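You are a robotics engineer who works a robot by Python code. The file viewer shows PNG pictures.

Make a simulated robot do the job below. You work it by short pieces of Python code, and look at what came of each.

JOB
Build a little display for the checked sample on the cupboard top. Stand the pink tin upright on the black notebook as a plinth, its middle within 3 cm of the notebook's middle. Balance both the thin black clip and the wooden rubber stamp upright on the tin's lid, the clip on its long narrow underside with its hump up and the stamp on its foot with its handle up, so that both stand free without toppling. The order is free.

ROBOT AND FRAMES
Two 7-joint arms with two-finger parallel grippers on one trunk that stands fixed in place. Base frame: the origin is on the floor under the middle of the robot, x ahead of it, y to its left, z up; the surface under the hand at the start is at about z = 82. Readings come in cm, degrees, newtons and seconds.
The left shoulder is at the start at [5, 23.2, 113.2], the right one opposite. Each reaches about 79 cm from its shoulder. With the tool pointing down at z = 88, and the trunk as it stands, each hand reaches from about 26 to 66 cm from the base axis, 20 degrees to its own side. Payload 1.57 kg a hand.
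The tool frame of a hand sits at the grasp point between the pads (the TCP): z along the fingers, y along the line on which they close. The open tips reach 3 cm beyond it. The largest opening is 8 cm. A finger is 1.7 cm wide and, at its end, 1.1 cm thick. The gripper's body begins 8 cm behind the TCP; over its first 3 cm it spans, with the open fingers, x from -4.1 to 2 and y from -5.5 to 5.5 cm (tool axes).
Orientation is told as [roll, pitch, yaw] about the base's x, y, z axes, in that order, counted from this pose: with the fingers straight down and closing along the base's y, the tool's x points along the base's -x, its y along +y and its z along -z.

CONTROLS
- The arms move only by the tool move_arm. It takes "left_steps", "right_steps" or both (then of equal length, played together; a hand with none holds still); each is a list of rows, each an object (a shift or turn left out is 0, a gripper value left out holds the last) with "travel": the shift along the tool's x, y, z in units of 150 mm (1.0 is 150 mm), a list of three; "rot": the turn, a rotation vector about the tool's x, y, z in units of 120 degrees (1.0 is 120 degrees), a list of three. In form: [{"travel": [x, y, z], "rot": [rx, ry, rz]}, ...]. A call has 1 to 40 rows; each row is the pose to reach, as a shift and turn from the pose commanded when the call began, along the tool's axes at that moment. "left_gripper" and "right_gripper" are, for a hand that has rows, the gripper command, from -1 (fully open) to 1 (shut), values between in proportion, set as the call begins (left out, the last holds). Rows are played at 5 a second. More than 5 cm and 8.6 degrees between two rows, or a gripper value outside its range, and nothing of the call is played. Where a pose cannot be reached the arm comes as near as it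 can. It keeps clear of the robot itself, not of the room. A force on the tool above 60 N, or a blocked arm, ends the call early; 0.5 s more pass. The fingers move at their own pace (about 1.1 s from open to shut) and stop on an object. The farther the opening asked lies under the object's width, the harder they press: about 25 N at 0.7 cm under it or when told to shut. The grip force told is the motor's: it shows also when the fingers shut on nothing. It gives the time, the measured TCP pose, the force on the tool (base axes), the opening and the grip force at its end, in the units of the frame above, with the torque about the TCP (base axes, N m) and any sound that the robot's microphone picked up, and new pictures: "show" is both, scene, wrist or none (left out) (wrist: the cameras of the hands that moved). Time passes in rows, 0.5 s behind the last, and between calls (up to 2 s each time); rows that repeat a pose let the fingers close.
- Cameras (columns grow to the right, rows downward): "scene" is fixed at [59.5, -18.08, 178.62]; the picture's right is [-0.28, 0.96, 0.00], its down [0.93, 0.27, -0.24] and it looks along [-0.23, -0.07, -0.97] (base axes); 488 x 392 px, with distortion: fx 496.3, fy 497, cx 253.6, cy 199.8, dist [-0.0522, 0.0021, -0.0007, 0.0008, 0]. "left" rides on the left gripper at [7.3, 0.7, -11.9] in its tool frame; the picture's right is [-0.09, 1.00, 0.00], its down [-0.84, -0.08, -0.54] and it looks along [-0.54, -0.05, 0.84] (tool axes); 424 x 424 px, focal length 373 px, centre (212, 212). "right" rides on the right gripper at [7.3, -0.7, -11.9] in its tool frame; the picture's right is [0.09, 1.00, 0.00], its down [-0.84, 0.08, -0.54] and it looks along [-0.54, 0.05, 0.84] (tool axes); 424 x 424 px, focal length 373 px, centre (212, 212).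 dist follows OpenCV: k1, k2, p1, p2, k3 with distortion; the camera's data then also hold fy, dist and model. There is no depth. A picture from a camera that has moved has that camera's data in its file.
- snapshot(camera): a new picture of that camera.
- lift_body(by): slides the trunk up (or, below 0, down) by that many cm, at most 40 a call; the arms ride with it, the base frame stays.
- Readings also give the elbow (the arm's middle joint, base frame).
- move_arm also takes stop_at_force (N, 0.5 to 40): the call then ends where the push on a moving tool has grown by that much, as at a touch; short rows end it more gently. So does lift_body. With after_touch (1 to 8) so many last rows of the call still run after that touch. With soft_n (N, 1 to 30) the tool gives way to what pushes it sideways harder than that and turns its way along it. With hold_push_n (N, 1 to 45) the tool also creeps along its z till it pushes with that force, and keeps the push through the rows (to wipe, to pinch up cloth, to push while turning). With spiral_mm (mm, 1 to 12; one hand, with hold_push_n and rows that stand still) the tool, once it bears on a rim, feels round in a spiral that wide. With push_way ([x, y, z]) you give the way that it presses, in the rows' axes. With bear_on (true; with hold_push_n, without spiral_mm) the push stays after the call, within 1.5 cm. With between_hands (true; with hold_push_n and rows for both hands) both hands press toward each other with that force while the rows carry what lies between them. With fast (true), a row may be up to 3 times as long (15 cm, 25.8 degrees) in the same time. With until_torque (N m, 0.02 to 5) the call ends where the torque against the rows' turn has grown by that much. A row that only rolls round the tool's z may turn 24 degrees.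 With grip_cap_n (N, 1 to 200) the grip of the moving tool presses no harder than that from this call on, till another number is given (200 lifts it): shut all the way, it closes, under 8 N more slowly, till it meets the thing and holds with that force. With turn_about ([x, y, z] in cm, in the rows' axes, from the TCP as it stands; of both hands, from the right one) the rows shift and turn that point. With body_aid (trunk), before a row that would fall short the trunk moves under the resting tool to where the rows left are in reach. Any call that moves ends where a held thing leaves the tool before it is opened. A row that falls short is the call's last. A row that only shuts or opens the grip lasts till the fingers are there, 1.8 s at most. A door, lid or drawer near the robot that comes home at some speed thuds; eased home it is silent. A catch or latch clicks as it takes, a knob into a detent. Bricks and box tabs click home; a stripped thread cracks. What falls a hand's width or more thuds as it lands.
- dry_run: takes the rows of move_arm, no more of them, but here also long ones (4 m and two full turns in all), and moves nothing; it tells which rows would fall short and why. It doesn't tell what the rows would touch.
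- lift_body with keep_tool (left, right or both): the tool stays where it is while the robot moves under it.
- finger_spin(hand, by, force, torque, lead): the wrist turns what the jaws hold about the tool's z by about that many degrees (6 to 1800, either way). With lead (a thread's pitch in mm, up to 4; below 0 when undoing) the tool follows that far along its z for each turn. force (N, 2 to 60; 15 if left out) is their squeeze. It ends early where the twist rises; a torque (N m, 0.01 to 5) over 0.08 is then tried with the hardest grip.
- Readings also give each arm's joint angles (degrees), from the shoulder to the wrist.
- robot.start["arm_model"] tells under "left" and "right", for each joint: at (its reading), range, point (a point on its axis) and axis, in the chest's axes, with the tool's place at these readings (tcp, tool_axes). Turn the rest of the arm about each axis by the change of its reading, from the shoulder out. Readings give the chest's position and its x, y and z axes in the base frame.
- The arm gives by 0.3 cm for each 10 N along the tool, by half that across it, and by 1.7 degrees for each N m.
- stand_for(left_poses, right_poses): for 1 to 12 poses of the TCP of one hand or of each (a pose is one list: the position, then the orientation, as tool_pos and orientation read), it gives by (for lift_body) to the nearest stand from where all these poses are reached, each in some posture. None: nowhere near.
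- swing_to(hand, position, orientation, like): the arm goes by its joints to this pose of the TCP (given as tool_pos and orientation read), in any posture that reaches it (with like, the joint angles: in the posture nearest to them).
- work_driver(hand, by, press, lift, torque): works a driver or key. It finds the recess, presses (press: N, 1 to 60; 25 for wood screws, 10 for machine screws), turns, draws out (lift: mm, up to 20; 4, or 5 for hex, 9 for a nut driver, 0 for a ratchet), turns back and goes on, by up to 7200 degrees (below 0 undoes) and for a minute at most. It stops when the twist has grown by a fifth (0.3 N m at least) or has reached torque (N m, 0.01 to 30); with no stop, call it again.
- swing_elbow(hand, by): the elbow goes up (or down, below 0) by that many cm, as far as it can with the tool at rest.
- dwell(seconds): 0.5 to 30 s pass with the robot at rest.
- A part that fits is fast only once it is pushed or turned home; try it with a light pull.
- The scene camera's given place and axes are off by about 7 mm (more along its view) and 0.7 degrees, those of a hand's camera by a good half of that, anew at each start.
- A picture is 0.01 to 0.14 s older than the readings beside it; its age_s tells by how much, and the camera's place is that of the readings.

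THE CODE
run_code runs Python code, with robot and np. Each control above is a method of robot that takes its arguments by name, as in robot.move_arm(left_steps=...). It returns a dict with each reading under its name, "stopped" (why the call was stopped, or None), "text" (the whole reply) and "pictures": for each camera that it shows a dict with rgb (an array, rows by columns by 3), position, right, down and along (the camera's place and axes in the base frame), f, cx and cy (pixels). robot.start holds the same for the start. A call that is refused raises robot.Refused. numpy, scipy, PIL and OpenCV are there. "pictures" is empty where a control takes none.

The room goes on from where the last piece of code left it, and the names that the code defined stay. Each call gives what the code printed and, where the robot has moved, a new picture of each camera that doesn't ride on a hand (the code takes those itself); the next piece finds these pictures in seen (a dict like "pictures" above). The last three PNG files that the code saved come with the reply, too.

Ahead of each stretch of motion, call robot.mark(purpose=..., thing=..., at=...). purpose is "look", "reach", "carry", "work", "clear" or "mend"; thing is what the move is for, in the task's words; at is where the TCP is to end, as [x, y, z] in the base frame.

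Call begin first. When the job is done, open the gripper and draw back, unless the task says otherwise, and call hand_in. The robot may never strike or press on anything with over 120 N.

Request:
begin()

```text
The code runs in /workdir/runs/start0.
time_s: 0.0
left_tool_pos: [34.65, -2.72, 122.06]
left_orientation: [0.0, 0.0, 0.0]
left_force: [-1.0, 0.4, -0.1]
left_ft_torque: [-0.01, 0.0, 0.01]
left_width: 8.01
left_grasp_force: 0.1
left_joint angles: [123.7, 1.8, -72.8, 71.4, -60.7, 115.2, -98.4]
left_elbow: [29.17, 21.92, 130.07]
right_tool_pos: [33.14, -43.82, 123.02]
right_orientation: [-0.1, 0.0, 0.1]
right_force: [-0.7, 0.2, -0.4]
right_ft_torque: [0.0, -0.02, 0.02]
right_width: 8.01
right_grasp_force: 0.0
right_joint angles: [126.0, -12.2, 73.7, 81.5, 55.1, 115.2, 97.3]
right_elbow: [28.28, -18.72, 130.86]
trunk travel left (down, up): [-30.0, 14.3]
chest position: [0.08, -0.03, 113.13]
chest axes: [[1.0, 0.0, 0.0], [0.0, 1.0, 0.0], [0.0, 0.0, 1.0]]
at 0 s; pictures: scene
```

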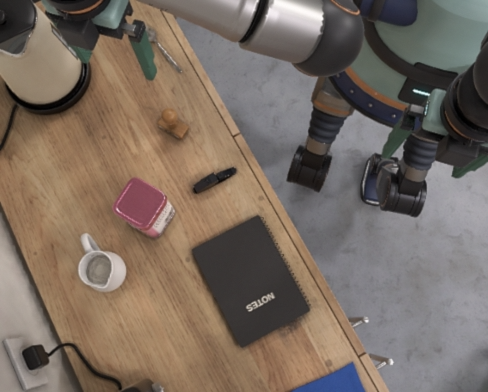

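```python
from PIL import Image
import cv2, json
print(robot.start.keys())
print({k:v for k,v in robot.start.items() if k not in ('pictures',)})
P={}
for c in ['scene','left','right']:
    r=robot.snapshot(camera=c)
    p=r['pictures'][c]; P[c]=p
    print(c,{k:v for k,v in p.items() if k!='rgb'})
    im=Image.fromarray(p['rgb']); im.resize((im.width*3,im.height*3),Image.LANCZOS).save(f'{c}0.png')
```

```text
dict_keys(['stopped', 'text', 'time_s', 'left_tool_pos', 'left_orientation', 'left_force', 'left_ft_torque', 'left_width', 'left_grasp_force', 'left_joint angles', 'left_elbow', 'right_tool_pos', 'right_orientation', 'right_force', 'right_ft_torque', 'right_width', 'right_grasp_force', 'right_joint angles', 'right_elbow', 'trunk travel left (down, up)', 'chest position', 'chest axes', 'pictures', 'arm_model'])
{'stopped': None, 'text': 'time_s: 0.0\nleft_tool_pos: [34.65, -2.72, 122.06]\nleft_orientation: [0.0, 0.0, 0.0]\nleft_force: [-1.0, 0.4, -0.1]\nleft_ft_torque: [-0.01, 0.0, 0.01]\nleft_width: 8.01\nleft_grasp_force: 0.1\nleft_joint angles: [123.7, 1.8, -72.8, 71.4, -60.7, 115.2, -98.4]\nleft_elbow: [29.17, 21.92, 130.07]\nright_tool_pos: [33.14, -43.82, 123.02]\nright_orientation: [-0.1, 0.0, 0.1]\nright_force: [-0.7, 0.2, -0.4]\nright_ft_torque: [0.0, -0.02, 0.02]\nright_width: 8.01\nright_grasp_force: 0.0\nright_joint angles: [126.0, -12.2, 73.7, 81.5, 55.1, 115.2, 97.3]\nright_elbow: [28.28, -18.72, 130.86]\ntrunk travel left (down, up): [-30.0, 14.3]\nchest position: [0.08, -0.03, 113.13]\nchest axes: [[1.0, 0.0, 0.0], [0.0, 1.0, 0.0], [0.0, 0.0, 1.0]]', 'time_s': 0.0, 'left_tool_pos': [34.65, -2.72, 122.06], 'left_orientation': [0.0, 0.0, 0.0], 'left_force': [-1.0, 0.4, -0.1], 'left_ft_torque': [-0.01, 0.0, 0.01], 'left_width': 8.01, 'left_grasp_force':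 0.1, 'left_joint angles': [123.7, 1.8, -72.8, 71.4, -60.7, 115.2, -98.4], 'left_elbow': [29.17, 21.92, 130.07], 'right_tool_pos': [33.14, -43.82, 123.02], 'right_orientation': [-0.1, 0.0, 0.1], 'right_force': [-0.7, 0.2, -0.4], 'right_ft_torque': [0.0, -0.02, 0.02], 'right_width': 8.01, 'right_grasp_force': 0.0, 'right_joint angles': [126.0, -12.2, 73.7, 81.5, 55.1, 115.2, 97.3], 'right_elbow': [28.28, -18.72, 130.86], 'trunk travel left (down, up)': [-30.0, 14.3], 'chest position': [0.08, -0.03, 113.13], 'chest axes': [[1.0, 0.0, 0.0], [0.0, 1.0, 0.0], [0.0, 0.0, 1.0]], 'arm_model': {'left': {'at': [123.74, 1.78, -72.82, 71.43, -60.74, 115.16, -98.43], 'range': [[-66.0, 170.0], [-23.0, 147.0], [-147.0, 147.0], [2.0, 144.0], [-164.0, 164.0], [-115.0, 115.0], [-172.0, 172.0]], 'point': [[5.0, 16.77, 0.0], [5.0, 23.21, 0.0], [12.34, 23.48, 4.9], [29.2, 22.21, 16.87], [32.07, 14.71, 21.63], [34.64, -2.64, 29.87], [34.65, -2.64, 24.37]], 'axis': [[0.0, -1.0, 0.0], [-0.5554, 0.0, 0.8316], [-0.8312, -0.031, -0.5551], [0.5382, -0.2952, -0.7894], [-0.1326, 0.8954, -0.4252], [0.9892, 0.1467, 0.0005], [-0.0005, -0.0001, 1.0]], 'slides': [False, False, False, False, False, False, False], 'tcp': [34.65, -2.64, 8.87], 'tool_axes': [[-1.0, -0.0001, -0.0005], [-0.0001, 1.0, 0.0001], [0.0005, 0.0001, -1.0]]}, 'right': {'at': [126.01, -12.23, 73.74, 81.46, 55.14, 115.16, 97.35], 'range': [[-66.0, 170.0], [-23.0, 147.0], [-147.0, 147.0], [2.0, 144.0], [-164.0, 164.0], [-115.0, 115.0], [-172.0, 172.0]], 'point': [[5.0, -16.77, 0.0], [5.0, -23.21, 0.0], [11.98, -21.34, 5.08], [28.28, -18.85, 17.62], [30.91, -26.33, 22.55], [33.19, -43.7, 30.83], [33.19, -43.71, 25.33]], 'axis': [[0.0, -1.0, 0.0], [0.588, 0.0, -0.8089], [0.7905, 0.2118, 0.5746], [0.6124, -0.2736, -0.7417], [0.1172, -0.8964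, 0.4275], [0.9915, 0.1298, 0.0002], [0.0005, -0.0025, -1.0]], 'slides': [False, False, False, False, False, False, False], 'tcp': [33.2, -43.75, 9.83], 'tool_axes': [[-1.0, -0.002, -0.0005], [-0.002, 1.0, -0.0025], [0.0005, -0.0025, -1.0]]}}}
scene {'position': array([ 59.5 , -18.08, 178.62]), 'right': array([-0.2757,  0.9612,  0.    ]), 'down': array([ 0.9338,  0.2678, -0.2375]), 'along': array([-0.2283, -0.0655, -0.9714]), 'f': 496.3, 'cx': 253.6, 'cy': 199.8, 'fy': 497.0, 'dist': array([-0.0522,  0.0021, -0.0007,  0.0008,  0.    ]), 'model': 'radial', 'age_s': 0.038}
left {'position': array([ 27.29,  -2.01, 134.07]), 'right': array([ 0.0915,  0.9958, -0.0011]), 'down': array([ 0.8366, -0.0762,  0.5425]), 'along': array([ 0.5401, -0.0505, -0.84  ]), 'f': 372.8, 'cx': 212.0, 'cy': 212.0, 'age_s': 0.04}
right {'position': array([ 25.8 , -44.44, 134.92]), 'right': array([-0.0951,  0.9955, -0.0032]), 'down': array([0.8369, 0.0817, 0.5413]), 'along': array([ 0.5391,  0.0488, -0.8408]), 'f': 372.8, 'cx': 212.0, 'cy': 212.0, 'age_s': 0.021}
at 0 s; pictures: scene0.png, left0.png, right0.png
```

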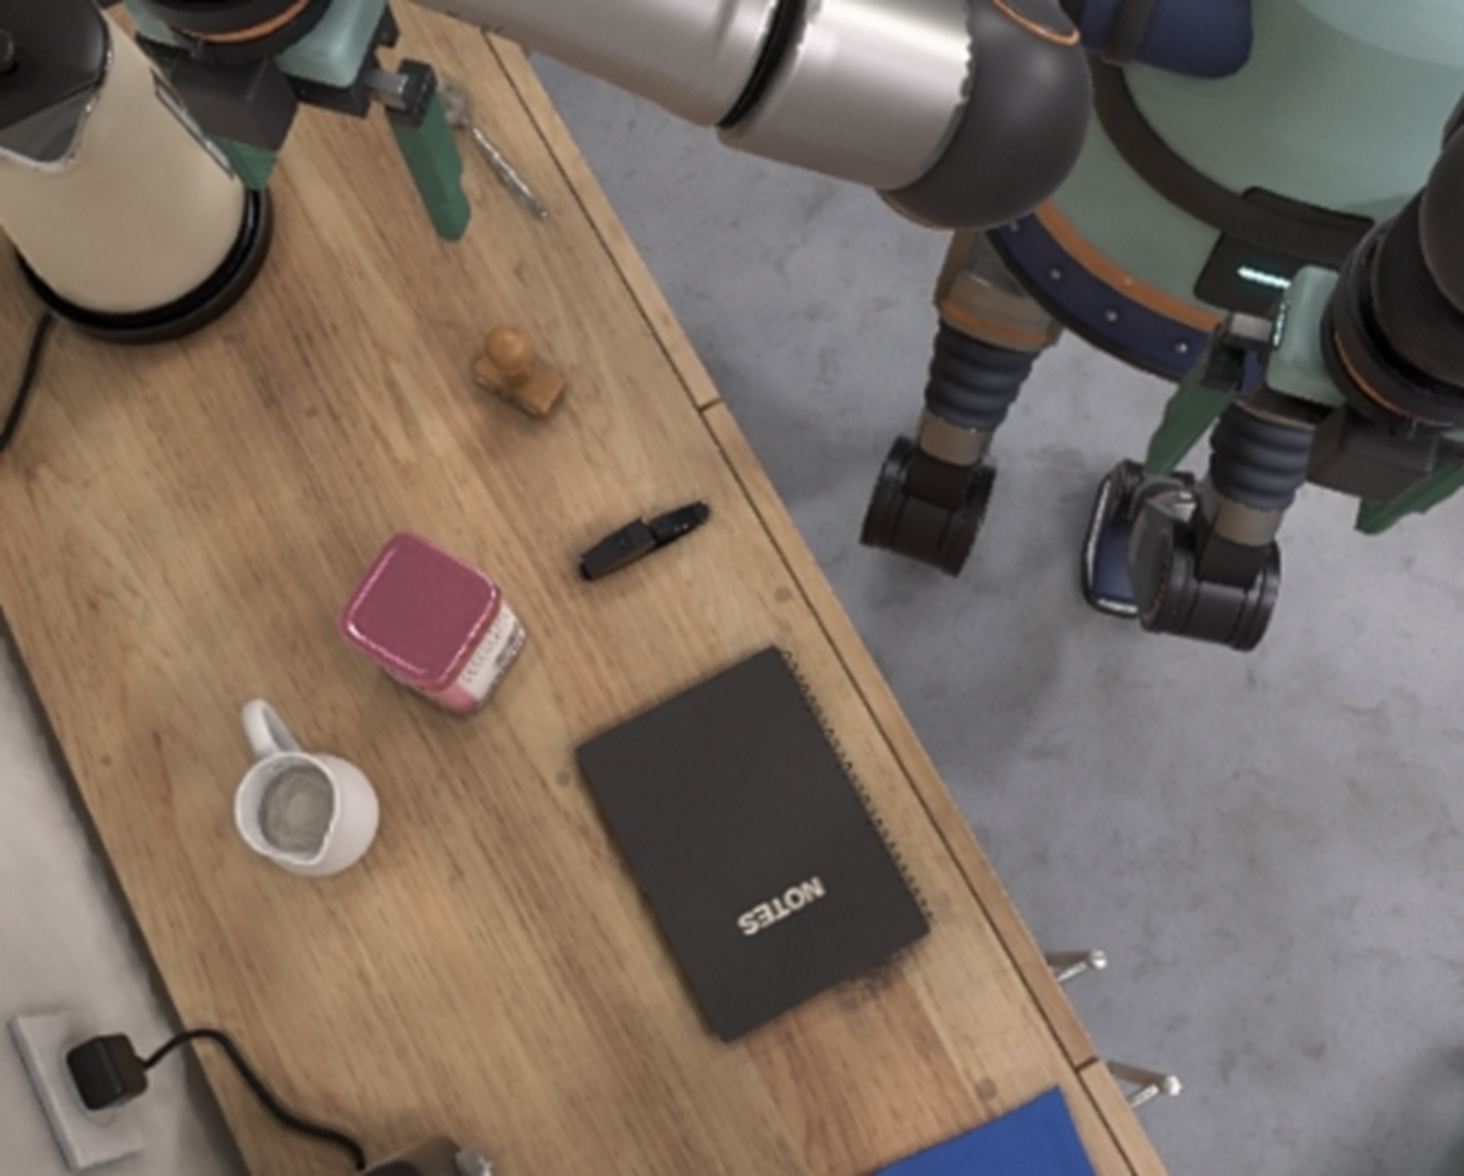

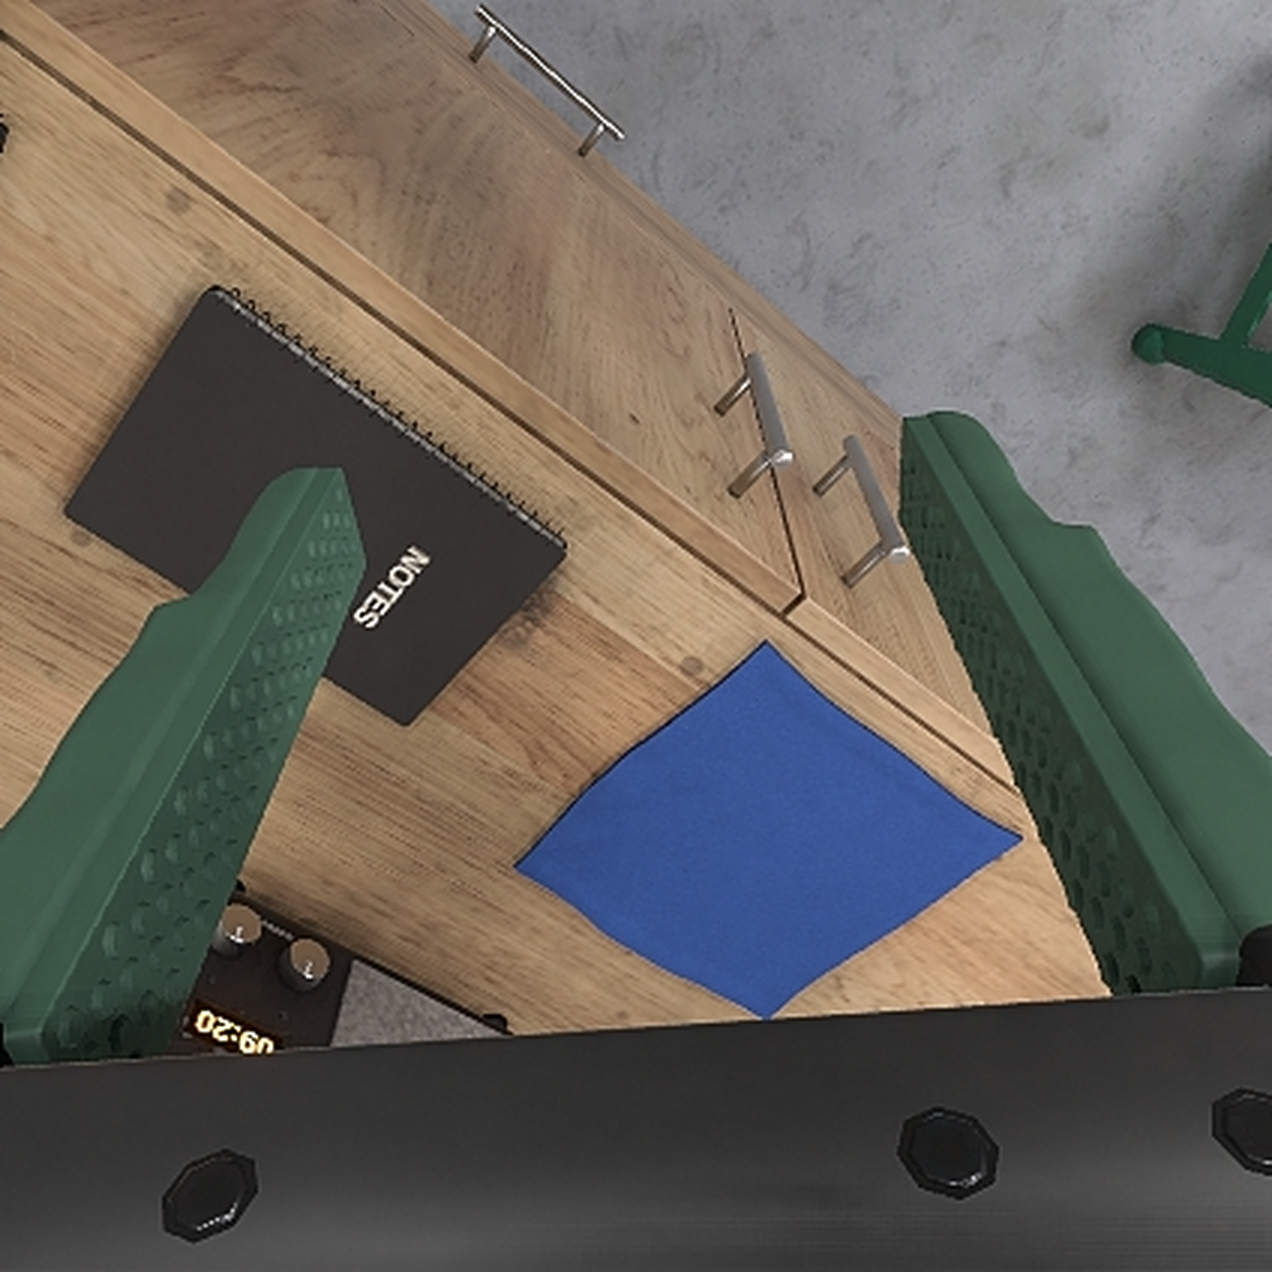

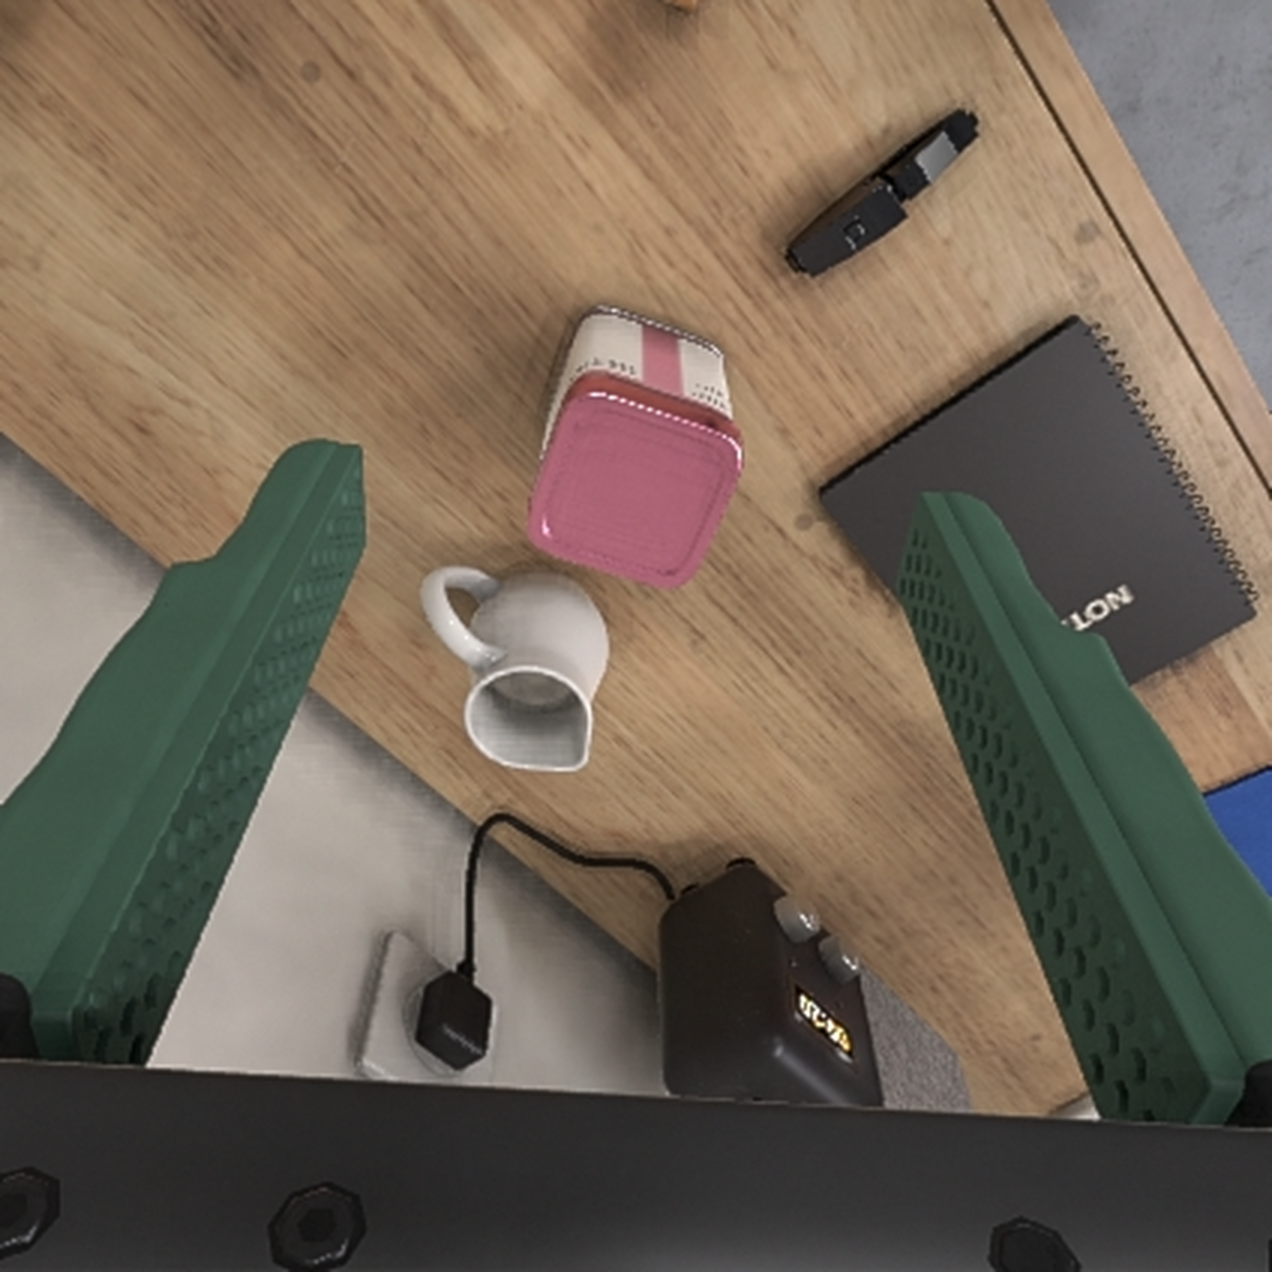

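```python
from scipy.spatial.transform import Rotation as Rot
def ray(p,u,v):
    fy=p.get('fy',p['f'])
    if 'dist' in p:
        K=np.array([[p['f'],0,p['cx']],[0,fy,p['cy']],[0,0,1]])
        x,y=cv2.undistortPoints(np.array([[[u,v]]],float),K,np.array(p['dist']))[0,0]
    else:
        x=(u-p['cx'])/p['f']; y=(v-p['cy'])/fy
    d=x*np.array(p['right'])+y*np.array(p['down'])+np.array(p['along'])
    return np.array(p['position'],float), d/np.linalg.norm(d)
def onz(p,u,v,z):
    o,d=ray(p,u,v); return o+d*(z-o[2])/d[2]
def proj(p,X):
    X=np.atleast_2d(np.array(X,float))-p['position']
    x=X@p['right']/(X@p['along']); y=X@p['down']/(X@p['along'])
    if 'dist' in p:
        k1,k2,p1,p2,k3=p['dist']; r2=x*x+y*y; k=1+k1*r2+k2*r2**2+k3*r2**3
        x,y=x*k+2*p1*x*y+p2*(r2+2*x*x), y*k+p1*(r2+2*y*y)+2*p2*x*y
    return np.c_[x*p['f']+p['cx'], y*p.get('fy',p['f'])+p['cy']]
def tri(obs):
    A=np.zeros((3,3));b=np.zeros(3);R=[]
    for p,u,v in obs:
        o,d=ray(p,u,v);M=np.eye(3)-np.outer(d,d);A+=M;b+=M@o;R.append((M,o))
    X=np.linalg.solve(A,b); return X,[round(float(np.linalg.norm(M@(X-o))),2) for M,o in R]
def snap(c,n=6):
    ps=[robot.snapshot(camera=c)['pictures'][c] for _ in range(n)]
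    p=dict(ps[-1]); p['rgb']=np.mean([q['rgb'].astype(float) for q in ps],0).round().astype(np.uint8); return p
from PIL import ImageDraw
def crop(p,box,s,name,gamma=1.0,pts=None,lines=None,grid=10):
    # pixel centres are at integer coordinates
    x0,y0,x1,y1=box
    a=(255*(p['rgb']/255.)**gamma).astype(np.uint8)
    im=Image.fromarray(a).crop(box).resize(((x1-x0)*s,(y1-y0)*s),Image.BICUBIC)
    d=ImageDraw.Draw(im)
    T=lambda u,v:((u-x0+.5)*s,(v-y0+.5)*s)
    if grid:
        for u in range(-(-x0//grid)*grid,x1,grid):
            X=T(u,0)[0]; d.line([(X,0),(X,8)],fill=(255,255,0)); d.text((X+2,8),str(u),fill=(255,255,0))
            for v in range(-(-y0//grid)*grid,y1,grid):
                X,Y=T(u,v); d.ellipse([X-1,Y-1,X+1,Y+1],fill=(0,255,255))
        for v in range(-(-y0//grid)*grid,y1,grid):
            Y=T(0,v)[1]; d.line([(0,Y),(8,Y)],fill=(255,255,0)); d.text((10,Y-5),str(v),fill=(255,255,0))
    if pts is not None:
        for u,v in pts:
            X,Y=T(u,v); d.ellipse([X-3,Y-3,X+3,Y+3],outline=(0,255,0))
    if lines is not None:
        for L in lines:
            d.line([T(u,v) for u,v in L],fill=(0,255,0),width=1)
    im.save(name); return im
S0=snap('scene');R0=snap('right');L0=snap('left')
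crop(S0,(100,95,250,250),8,'a.png',0.7)
crop(R0,(165,20,335,205),7,'b.png',0.7)
crop(R0,(250,25,335,105),14,'c.png',0.5)
```

```text
at 0 s; pictures: a.png, b.png, c.png
```

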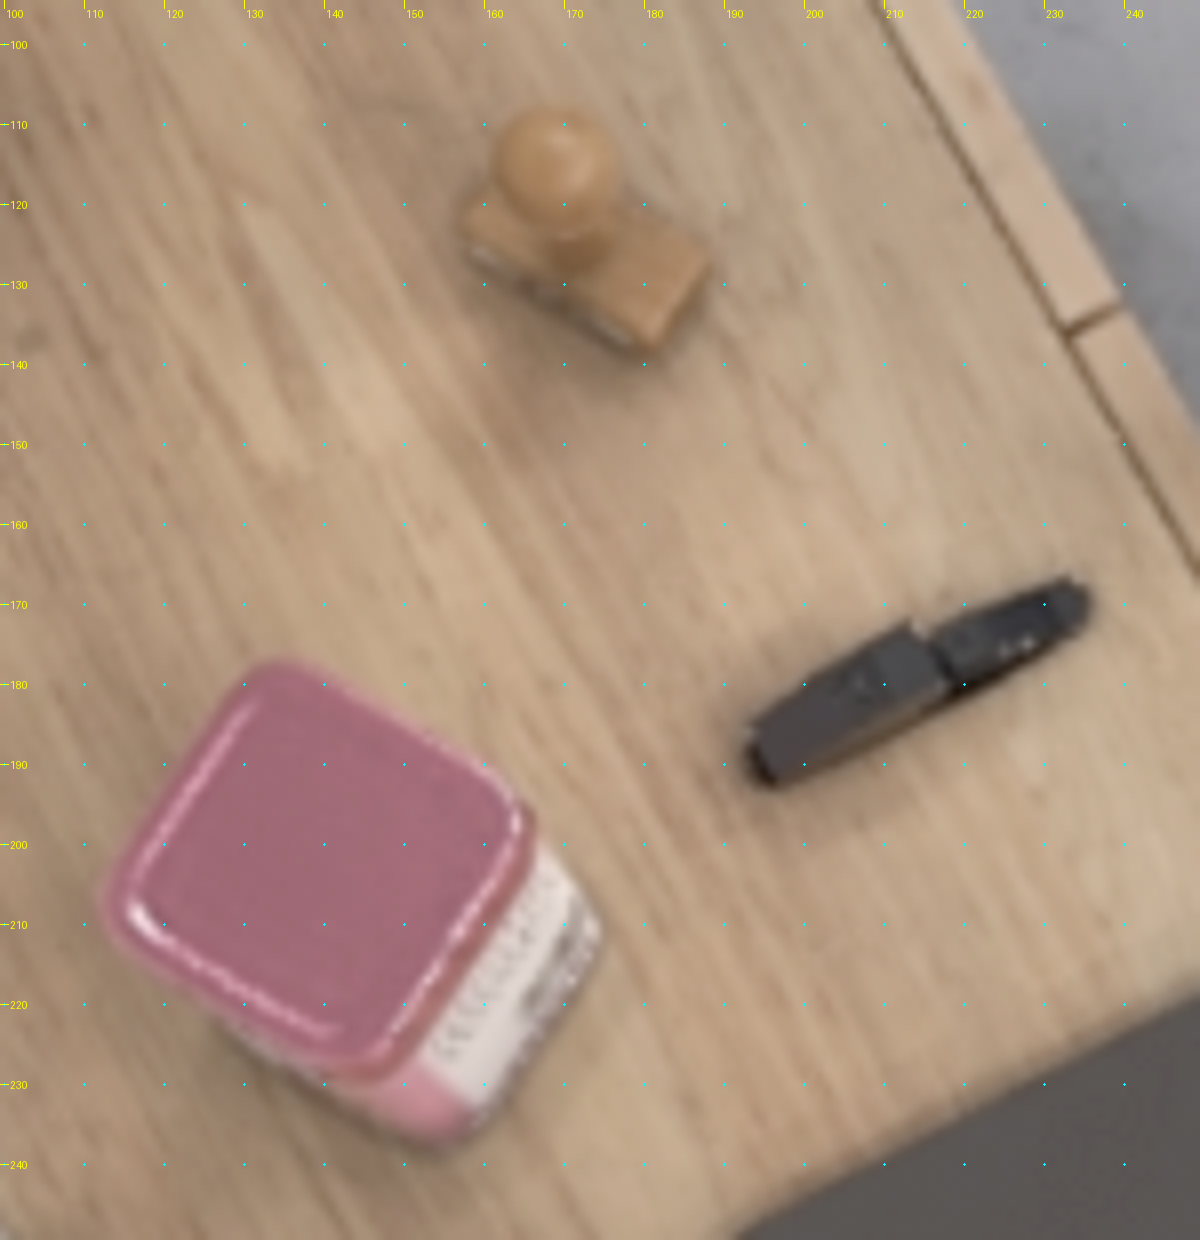

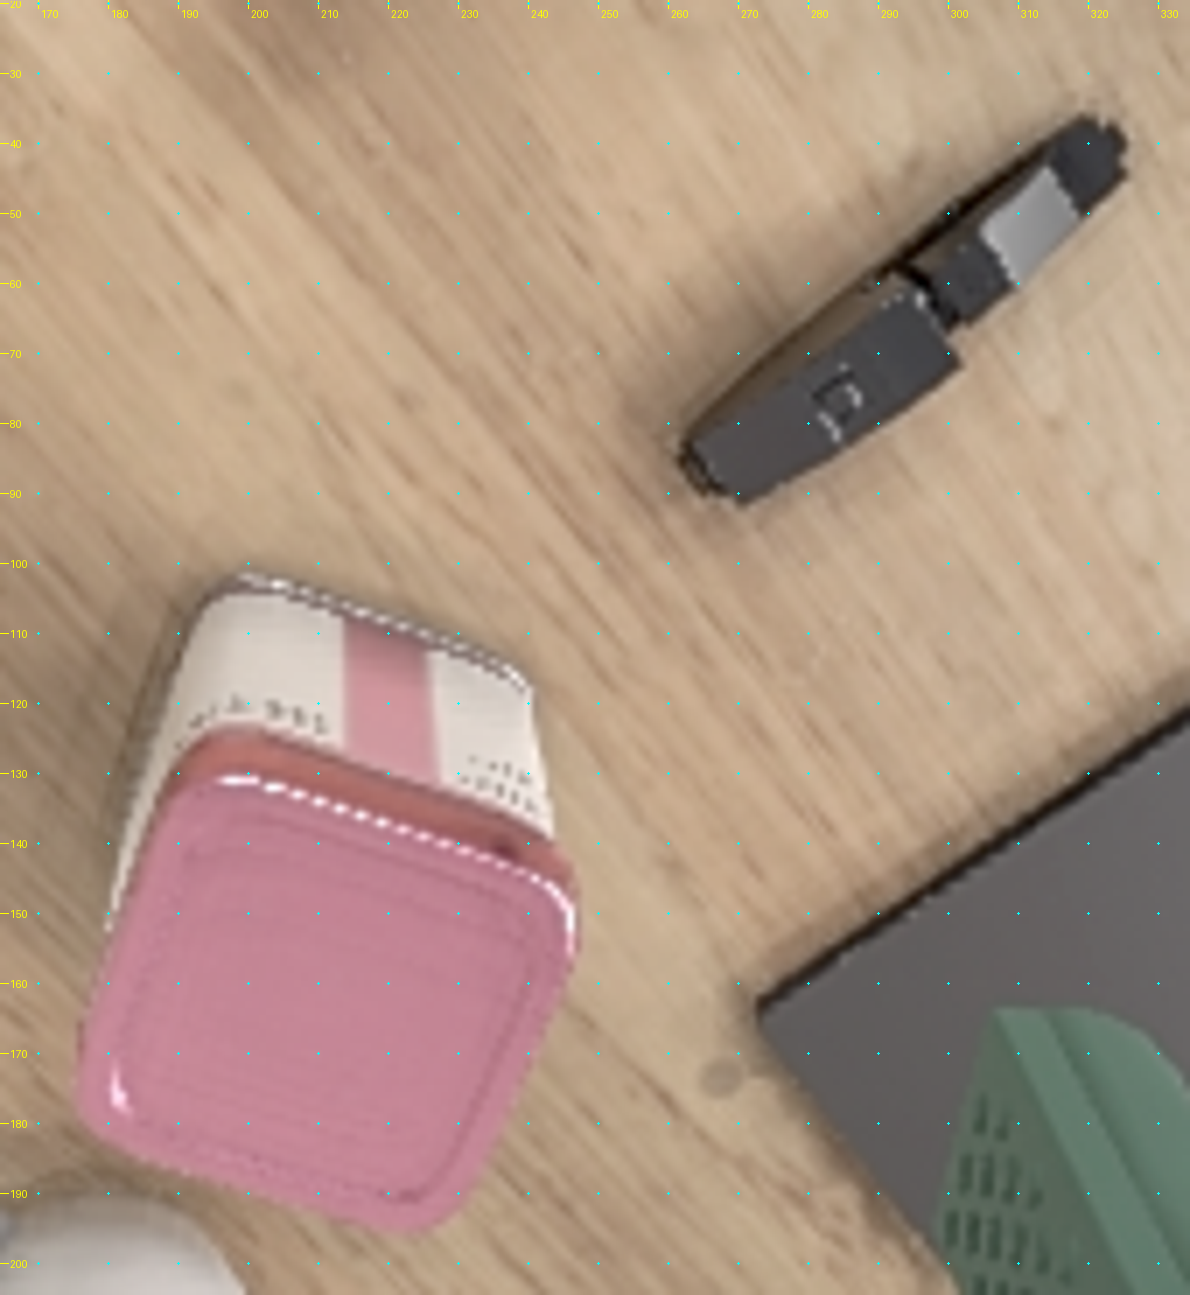

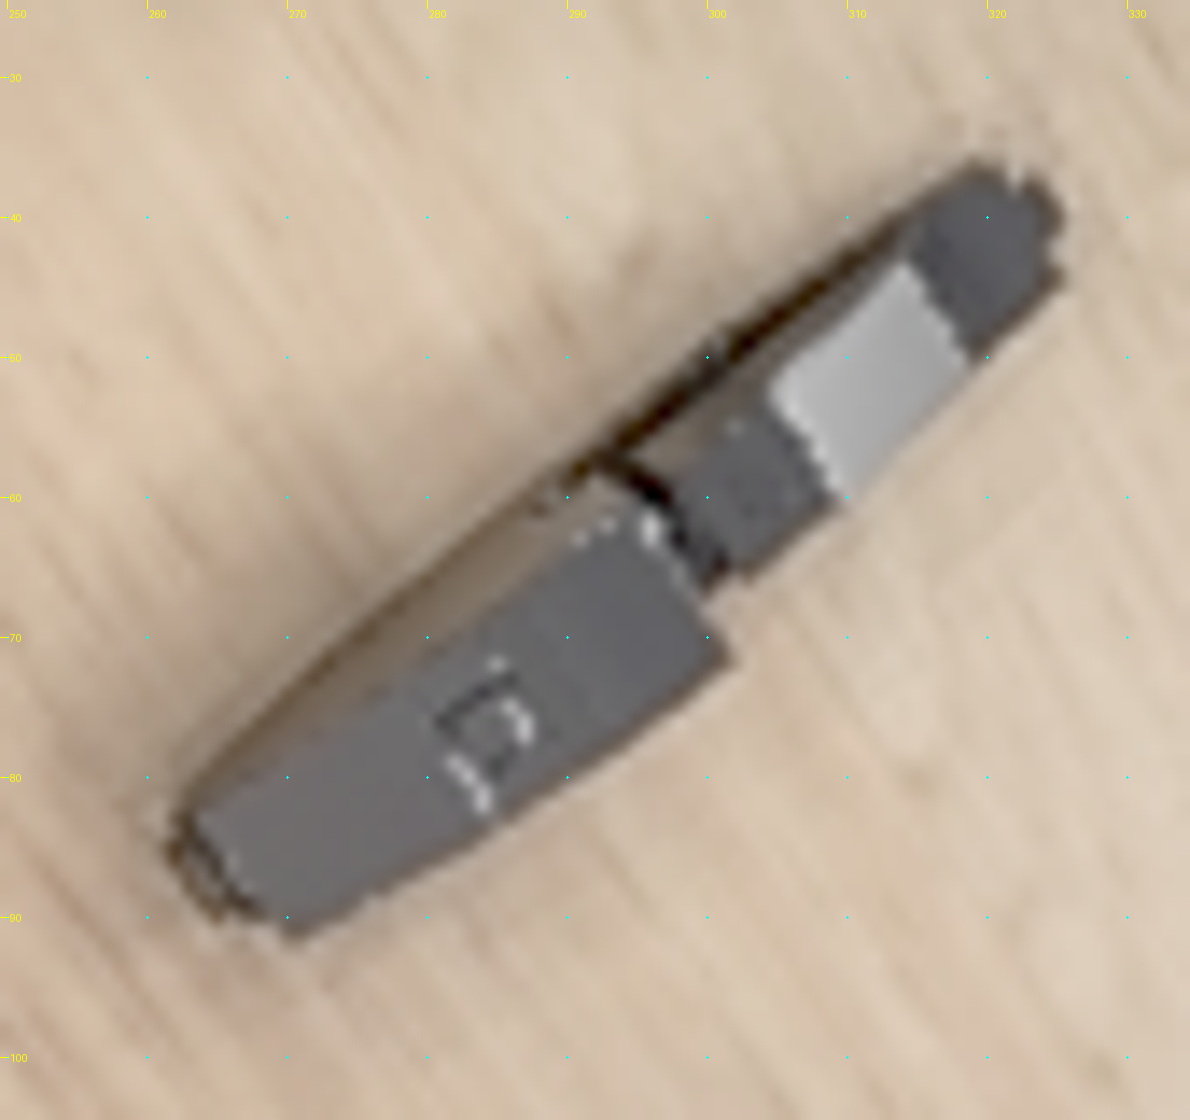

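```python
crop(S0,(175,185,325,360),7,'a.png',0.7)
crop(R0,(255,60,424,235),7,'b.png',0.7)
crop(L0,(0,30,280,260),5,'c.png',0.7)
```

```text
at 0 s; pictures: a.png, b.png, c.png
```

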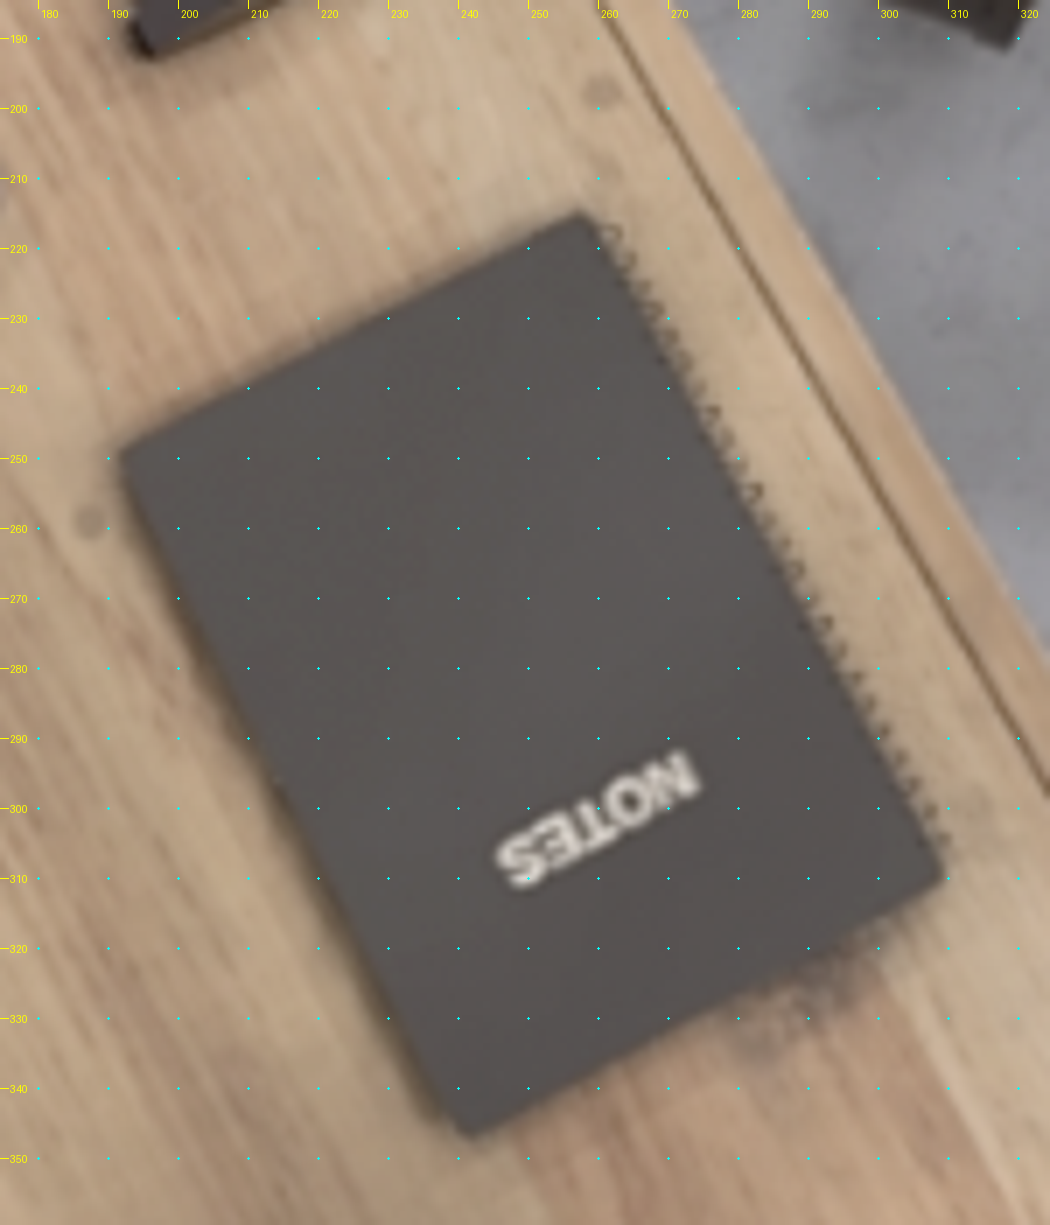

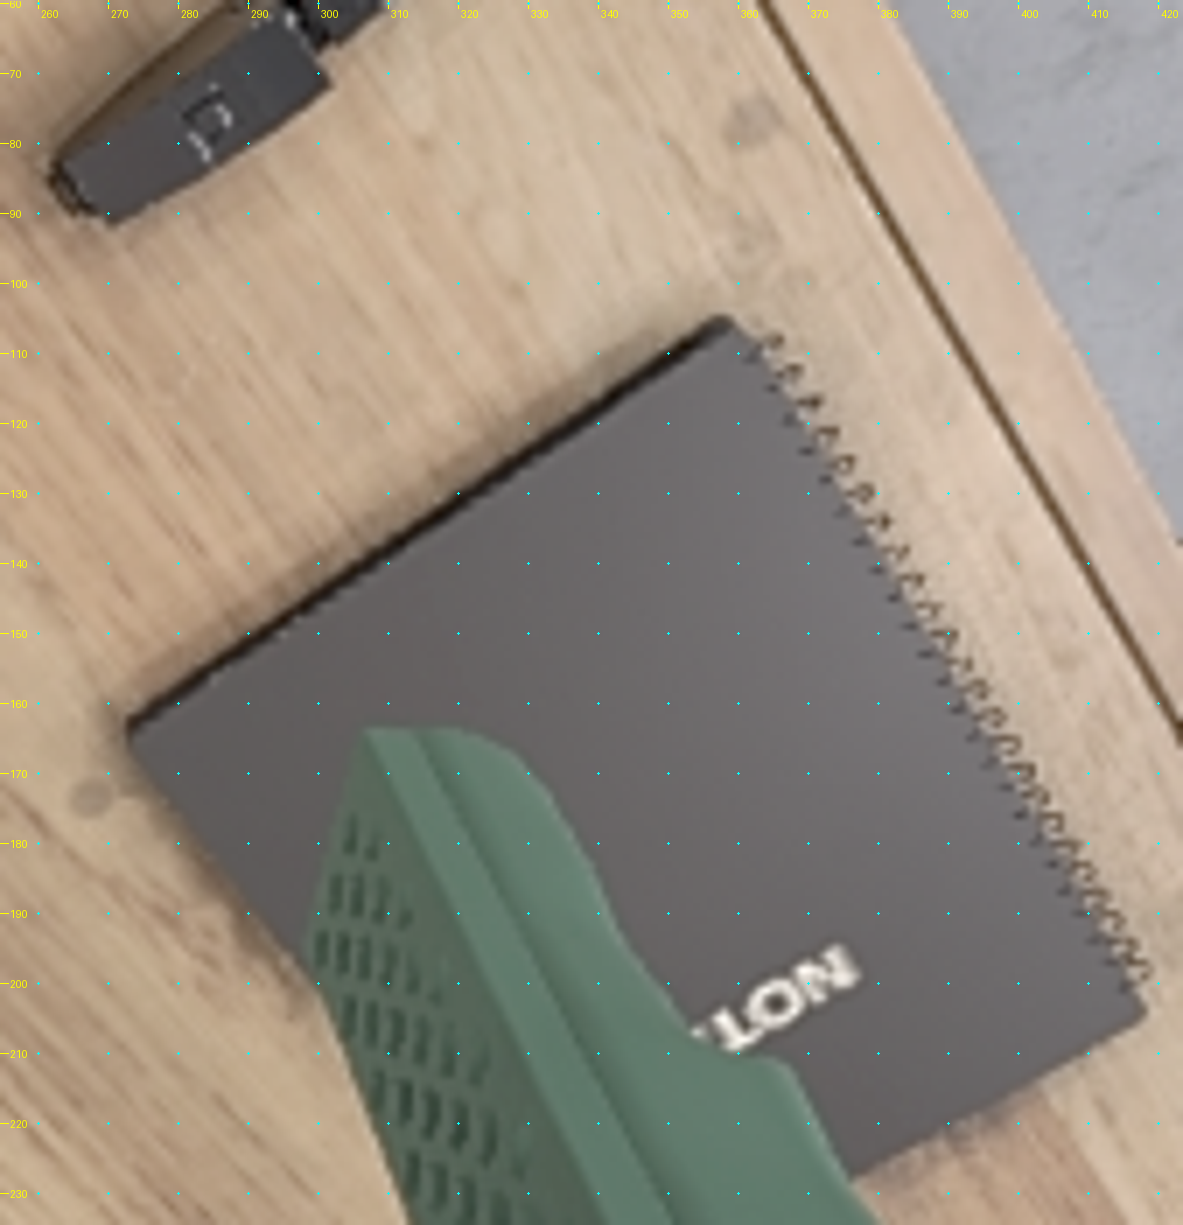

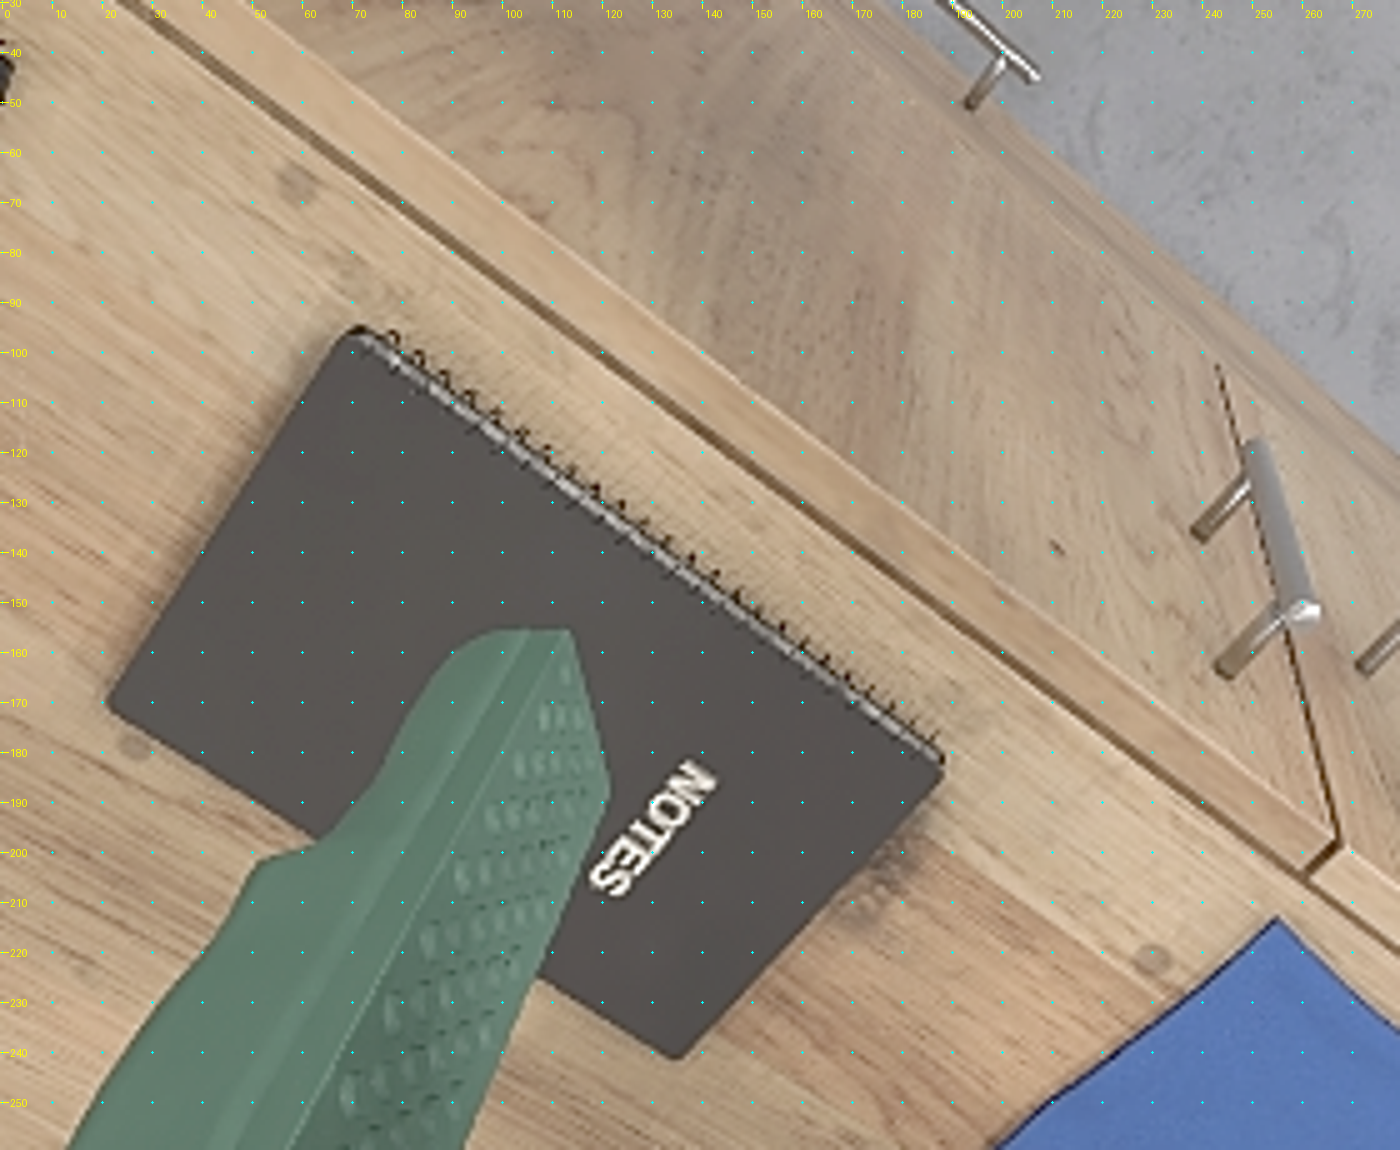

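```python
F={'spot1':dict(S=(260.3,197.7),R=(361.8,76.7),L=(58.8,66.2)),
   'spot2':dict(S=(187.4,259.1),R=(267.6,173.4),L=(26.4,178.7)),
   'nbA':dict(S=(258.0,214.2),R=(358.5,106.0),L=(69.5,95.5)),
   'nbB':dict(S=(191.0,249.5),R=(272.3,165.3),L=(20.3,170.8)),
   'nbC':dict(S=(310.0,310.3),R=(418.8,204.5),L=(189,183.6)),
   'nbD':dict(S=(241.2,347.6),L=(135,242)),
   'O':dict(S=(265.2,298.8),R=(365.6,202.8),L=(134.4,193.2)),
   'spot3':dict(S=(328.2,362.5),L=(230.2,221.6)),
   'lid':dict(S=(138.3,202.6),R=(211.2,162.6)),
   'clipsq':dict(S=(207,180.3),R=(284,76.2)),
   'cliphumpR':dict(S=(213.3,172),R=(295,61.5)),
   'cliphumpL':dict(S=(216.8,178.5),R=(301.8,71.5)),
   'cliptip':dict(S=(236,169.3),R=(324.5,38.7)),
   'clipend':dict(S=(193.6,190.3),R=(263,88)),
}
C=dict(S=S0,R=R0,L=L0)
for k,o in F.items():
    X,e=tri([(C[c],*uv) for c,uv in o.items()])
    s=f'{k:10s} {X.round(2)} {e}'
    if 'R' in o and 'L' in o:
        X,e=tri([(C[c],*o[c]) for c in 'RL']); s+=f'  RL {X.round(2)} {e}'
    print(s)
```

```text
spot1      [ 35.93 -23.27  82.14] [0.18, 0.17, 0.03]  RL [ 35.86 -23.18  82.26] [0.06, 0.06]
spot2      [ 51.72 -33.51  82.23] [0.21, 0.24, 0.08]  RL [ 51.59 -33.38  82.39] [0.12, 0.12]
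nbA        [ 39.6  -22.75  82.94] [0.15, 0.07, 0.1]  RL [ 39.61 -22.66  82.89] [0.03, 0.03]
nbB        [ 49.81 -33.26  83.29] [0.2, 0.26, 0.09]  RL [ 49.66 -33.14  83.48] [0.15, 0.15]
nbC        [54.53 -8.18 83.02] [0.27, 0.26, 0.03]  RL [54.33 -8.12 83.25] [0.09, 0.09]
nbD        [ 64.84 -18.86  83.21] [0.11, 0.11]
O          [ 54.98 -16.93  83.38] [0.17, 0.28, 0.28]  RL [ 55.   -16.82  83.34] [0.27, 0.27]
spot3      [63.04 -2.41 81.82] [0.16, 0.16]
lid        [ 45.47 -43.06  93.37] [0.29, 0.29]
clipsq     [ 36.2  -34.27  84.9 ] [0.01, 0.01]
cliphumpR  [ 34.29 -33.43  85.37] [0.12, 0.12]
cliphumpL  [ 35.39 -32.35  85.47] [0.14, 0.14]
cliptip    [ 31.71 -29.64  82.56] [0.14, 0.14]
clipend    [ 38.42 -36.49  83.07] [0.08, 0.08]
at 0 s; pictures: none, as the robot has not moved
```

```python
def ortho(p,z,x0,x1,y0,y1,res=0.05,gamma=0.7):
    # image: columns = +y, rows = +x
    xs=np.arange(x0,x1,res);ys=np.arange(y0,y1,res)
    Y,X=np.meshgrid(ys,xs)
    uv=proj(p,np.c_[X.ravel(),Y.ravel(),np.full(X.size,z)]).astype(np.float32)
    im=cv2.remap(p['rgb'],uv[:,0].reshape(X.shape),uv[:,1].reshape(X.shape),cv2.INTER_CUBIC)
    return (255*(im/255.)**gamma).astype(np.uint8)
def ortho_img(p,z,x0,x1,y0,y1,res=0.02,gamma=0.7,polys=None):
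    im=Image.fromarray(ortho(p,z,x0,x1,y0,y1,res,gamma));d=ImageDraw.Draw(im)
    for x in range(int(np.ceil(x0)),int(x1)+1):
        d.text((0,(x-x0)/res-5),str(x),fill=(255,255,0))
        for y in range(int(np.ceil(y0)),int(y1)+1):
            X,Y=(y-y0)/res,(x-x0)/res; d.ellipse([X-1,Y-1,X+1,Y+1],fill=(0,255,255))
    for y in range(int(np.ceil(y0)),int(y1)+1): d.text(((y-y0)/res-8,0),str(y),fill=(255,255,0))
    for L in polys or []:
        d.line([((q[1]-y0)/res,(q[0]-x0)/res) for q in L],fill=(0,255,0))
    return im
def hcat(ims,name):
    W=sum(i.width for i in ims);H=max(i.height for i in ims);o=Image.new('RGB',(W,H));x=0
    for i in ims:o.paste(i,(x,0));x+=i.width
    o.save(name)
hcat([ortho_img(p,93.3,39,52,-50,-37) for p in (S0,R0)],'a.png')
hcat([ortho_img(p,82.2,20,75,-65,-5,res=0.09) for p in (S0,R0)],'b.png')
hcat([ortho_img(S0,z,19,30,-50,-38) for z in (84,88)],'c.png')
```

```text
at 0 s; pictures: a.png, b.png, c.png
```

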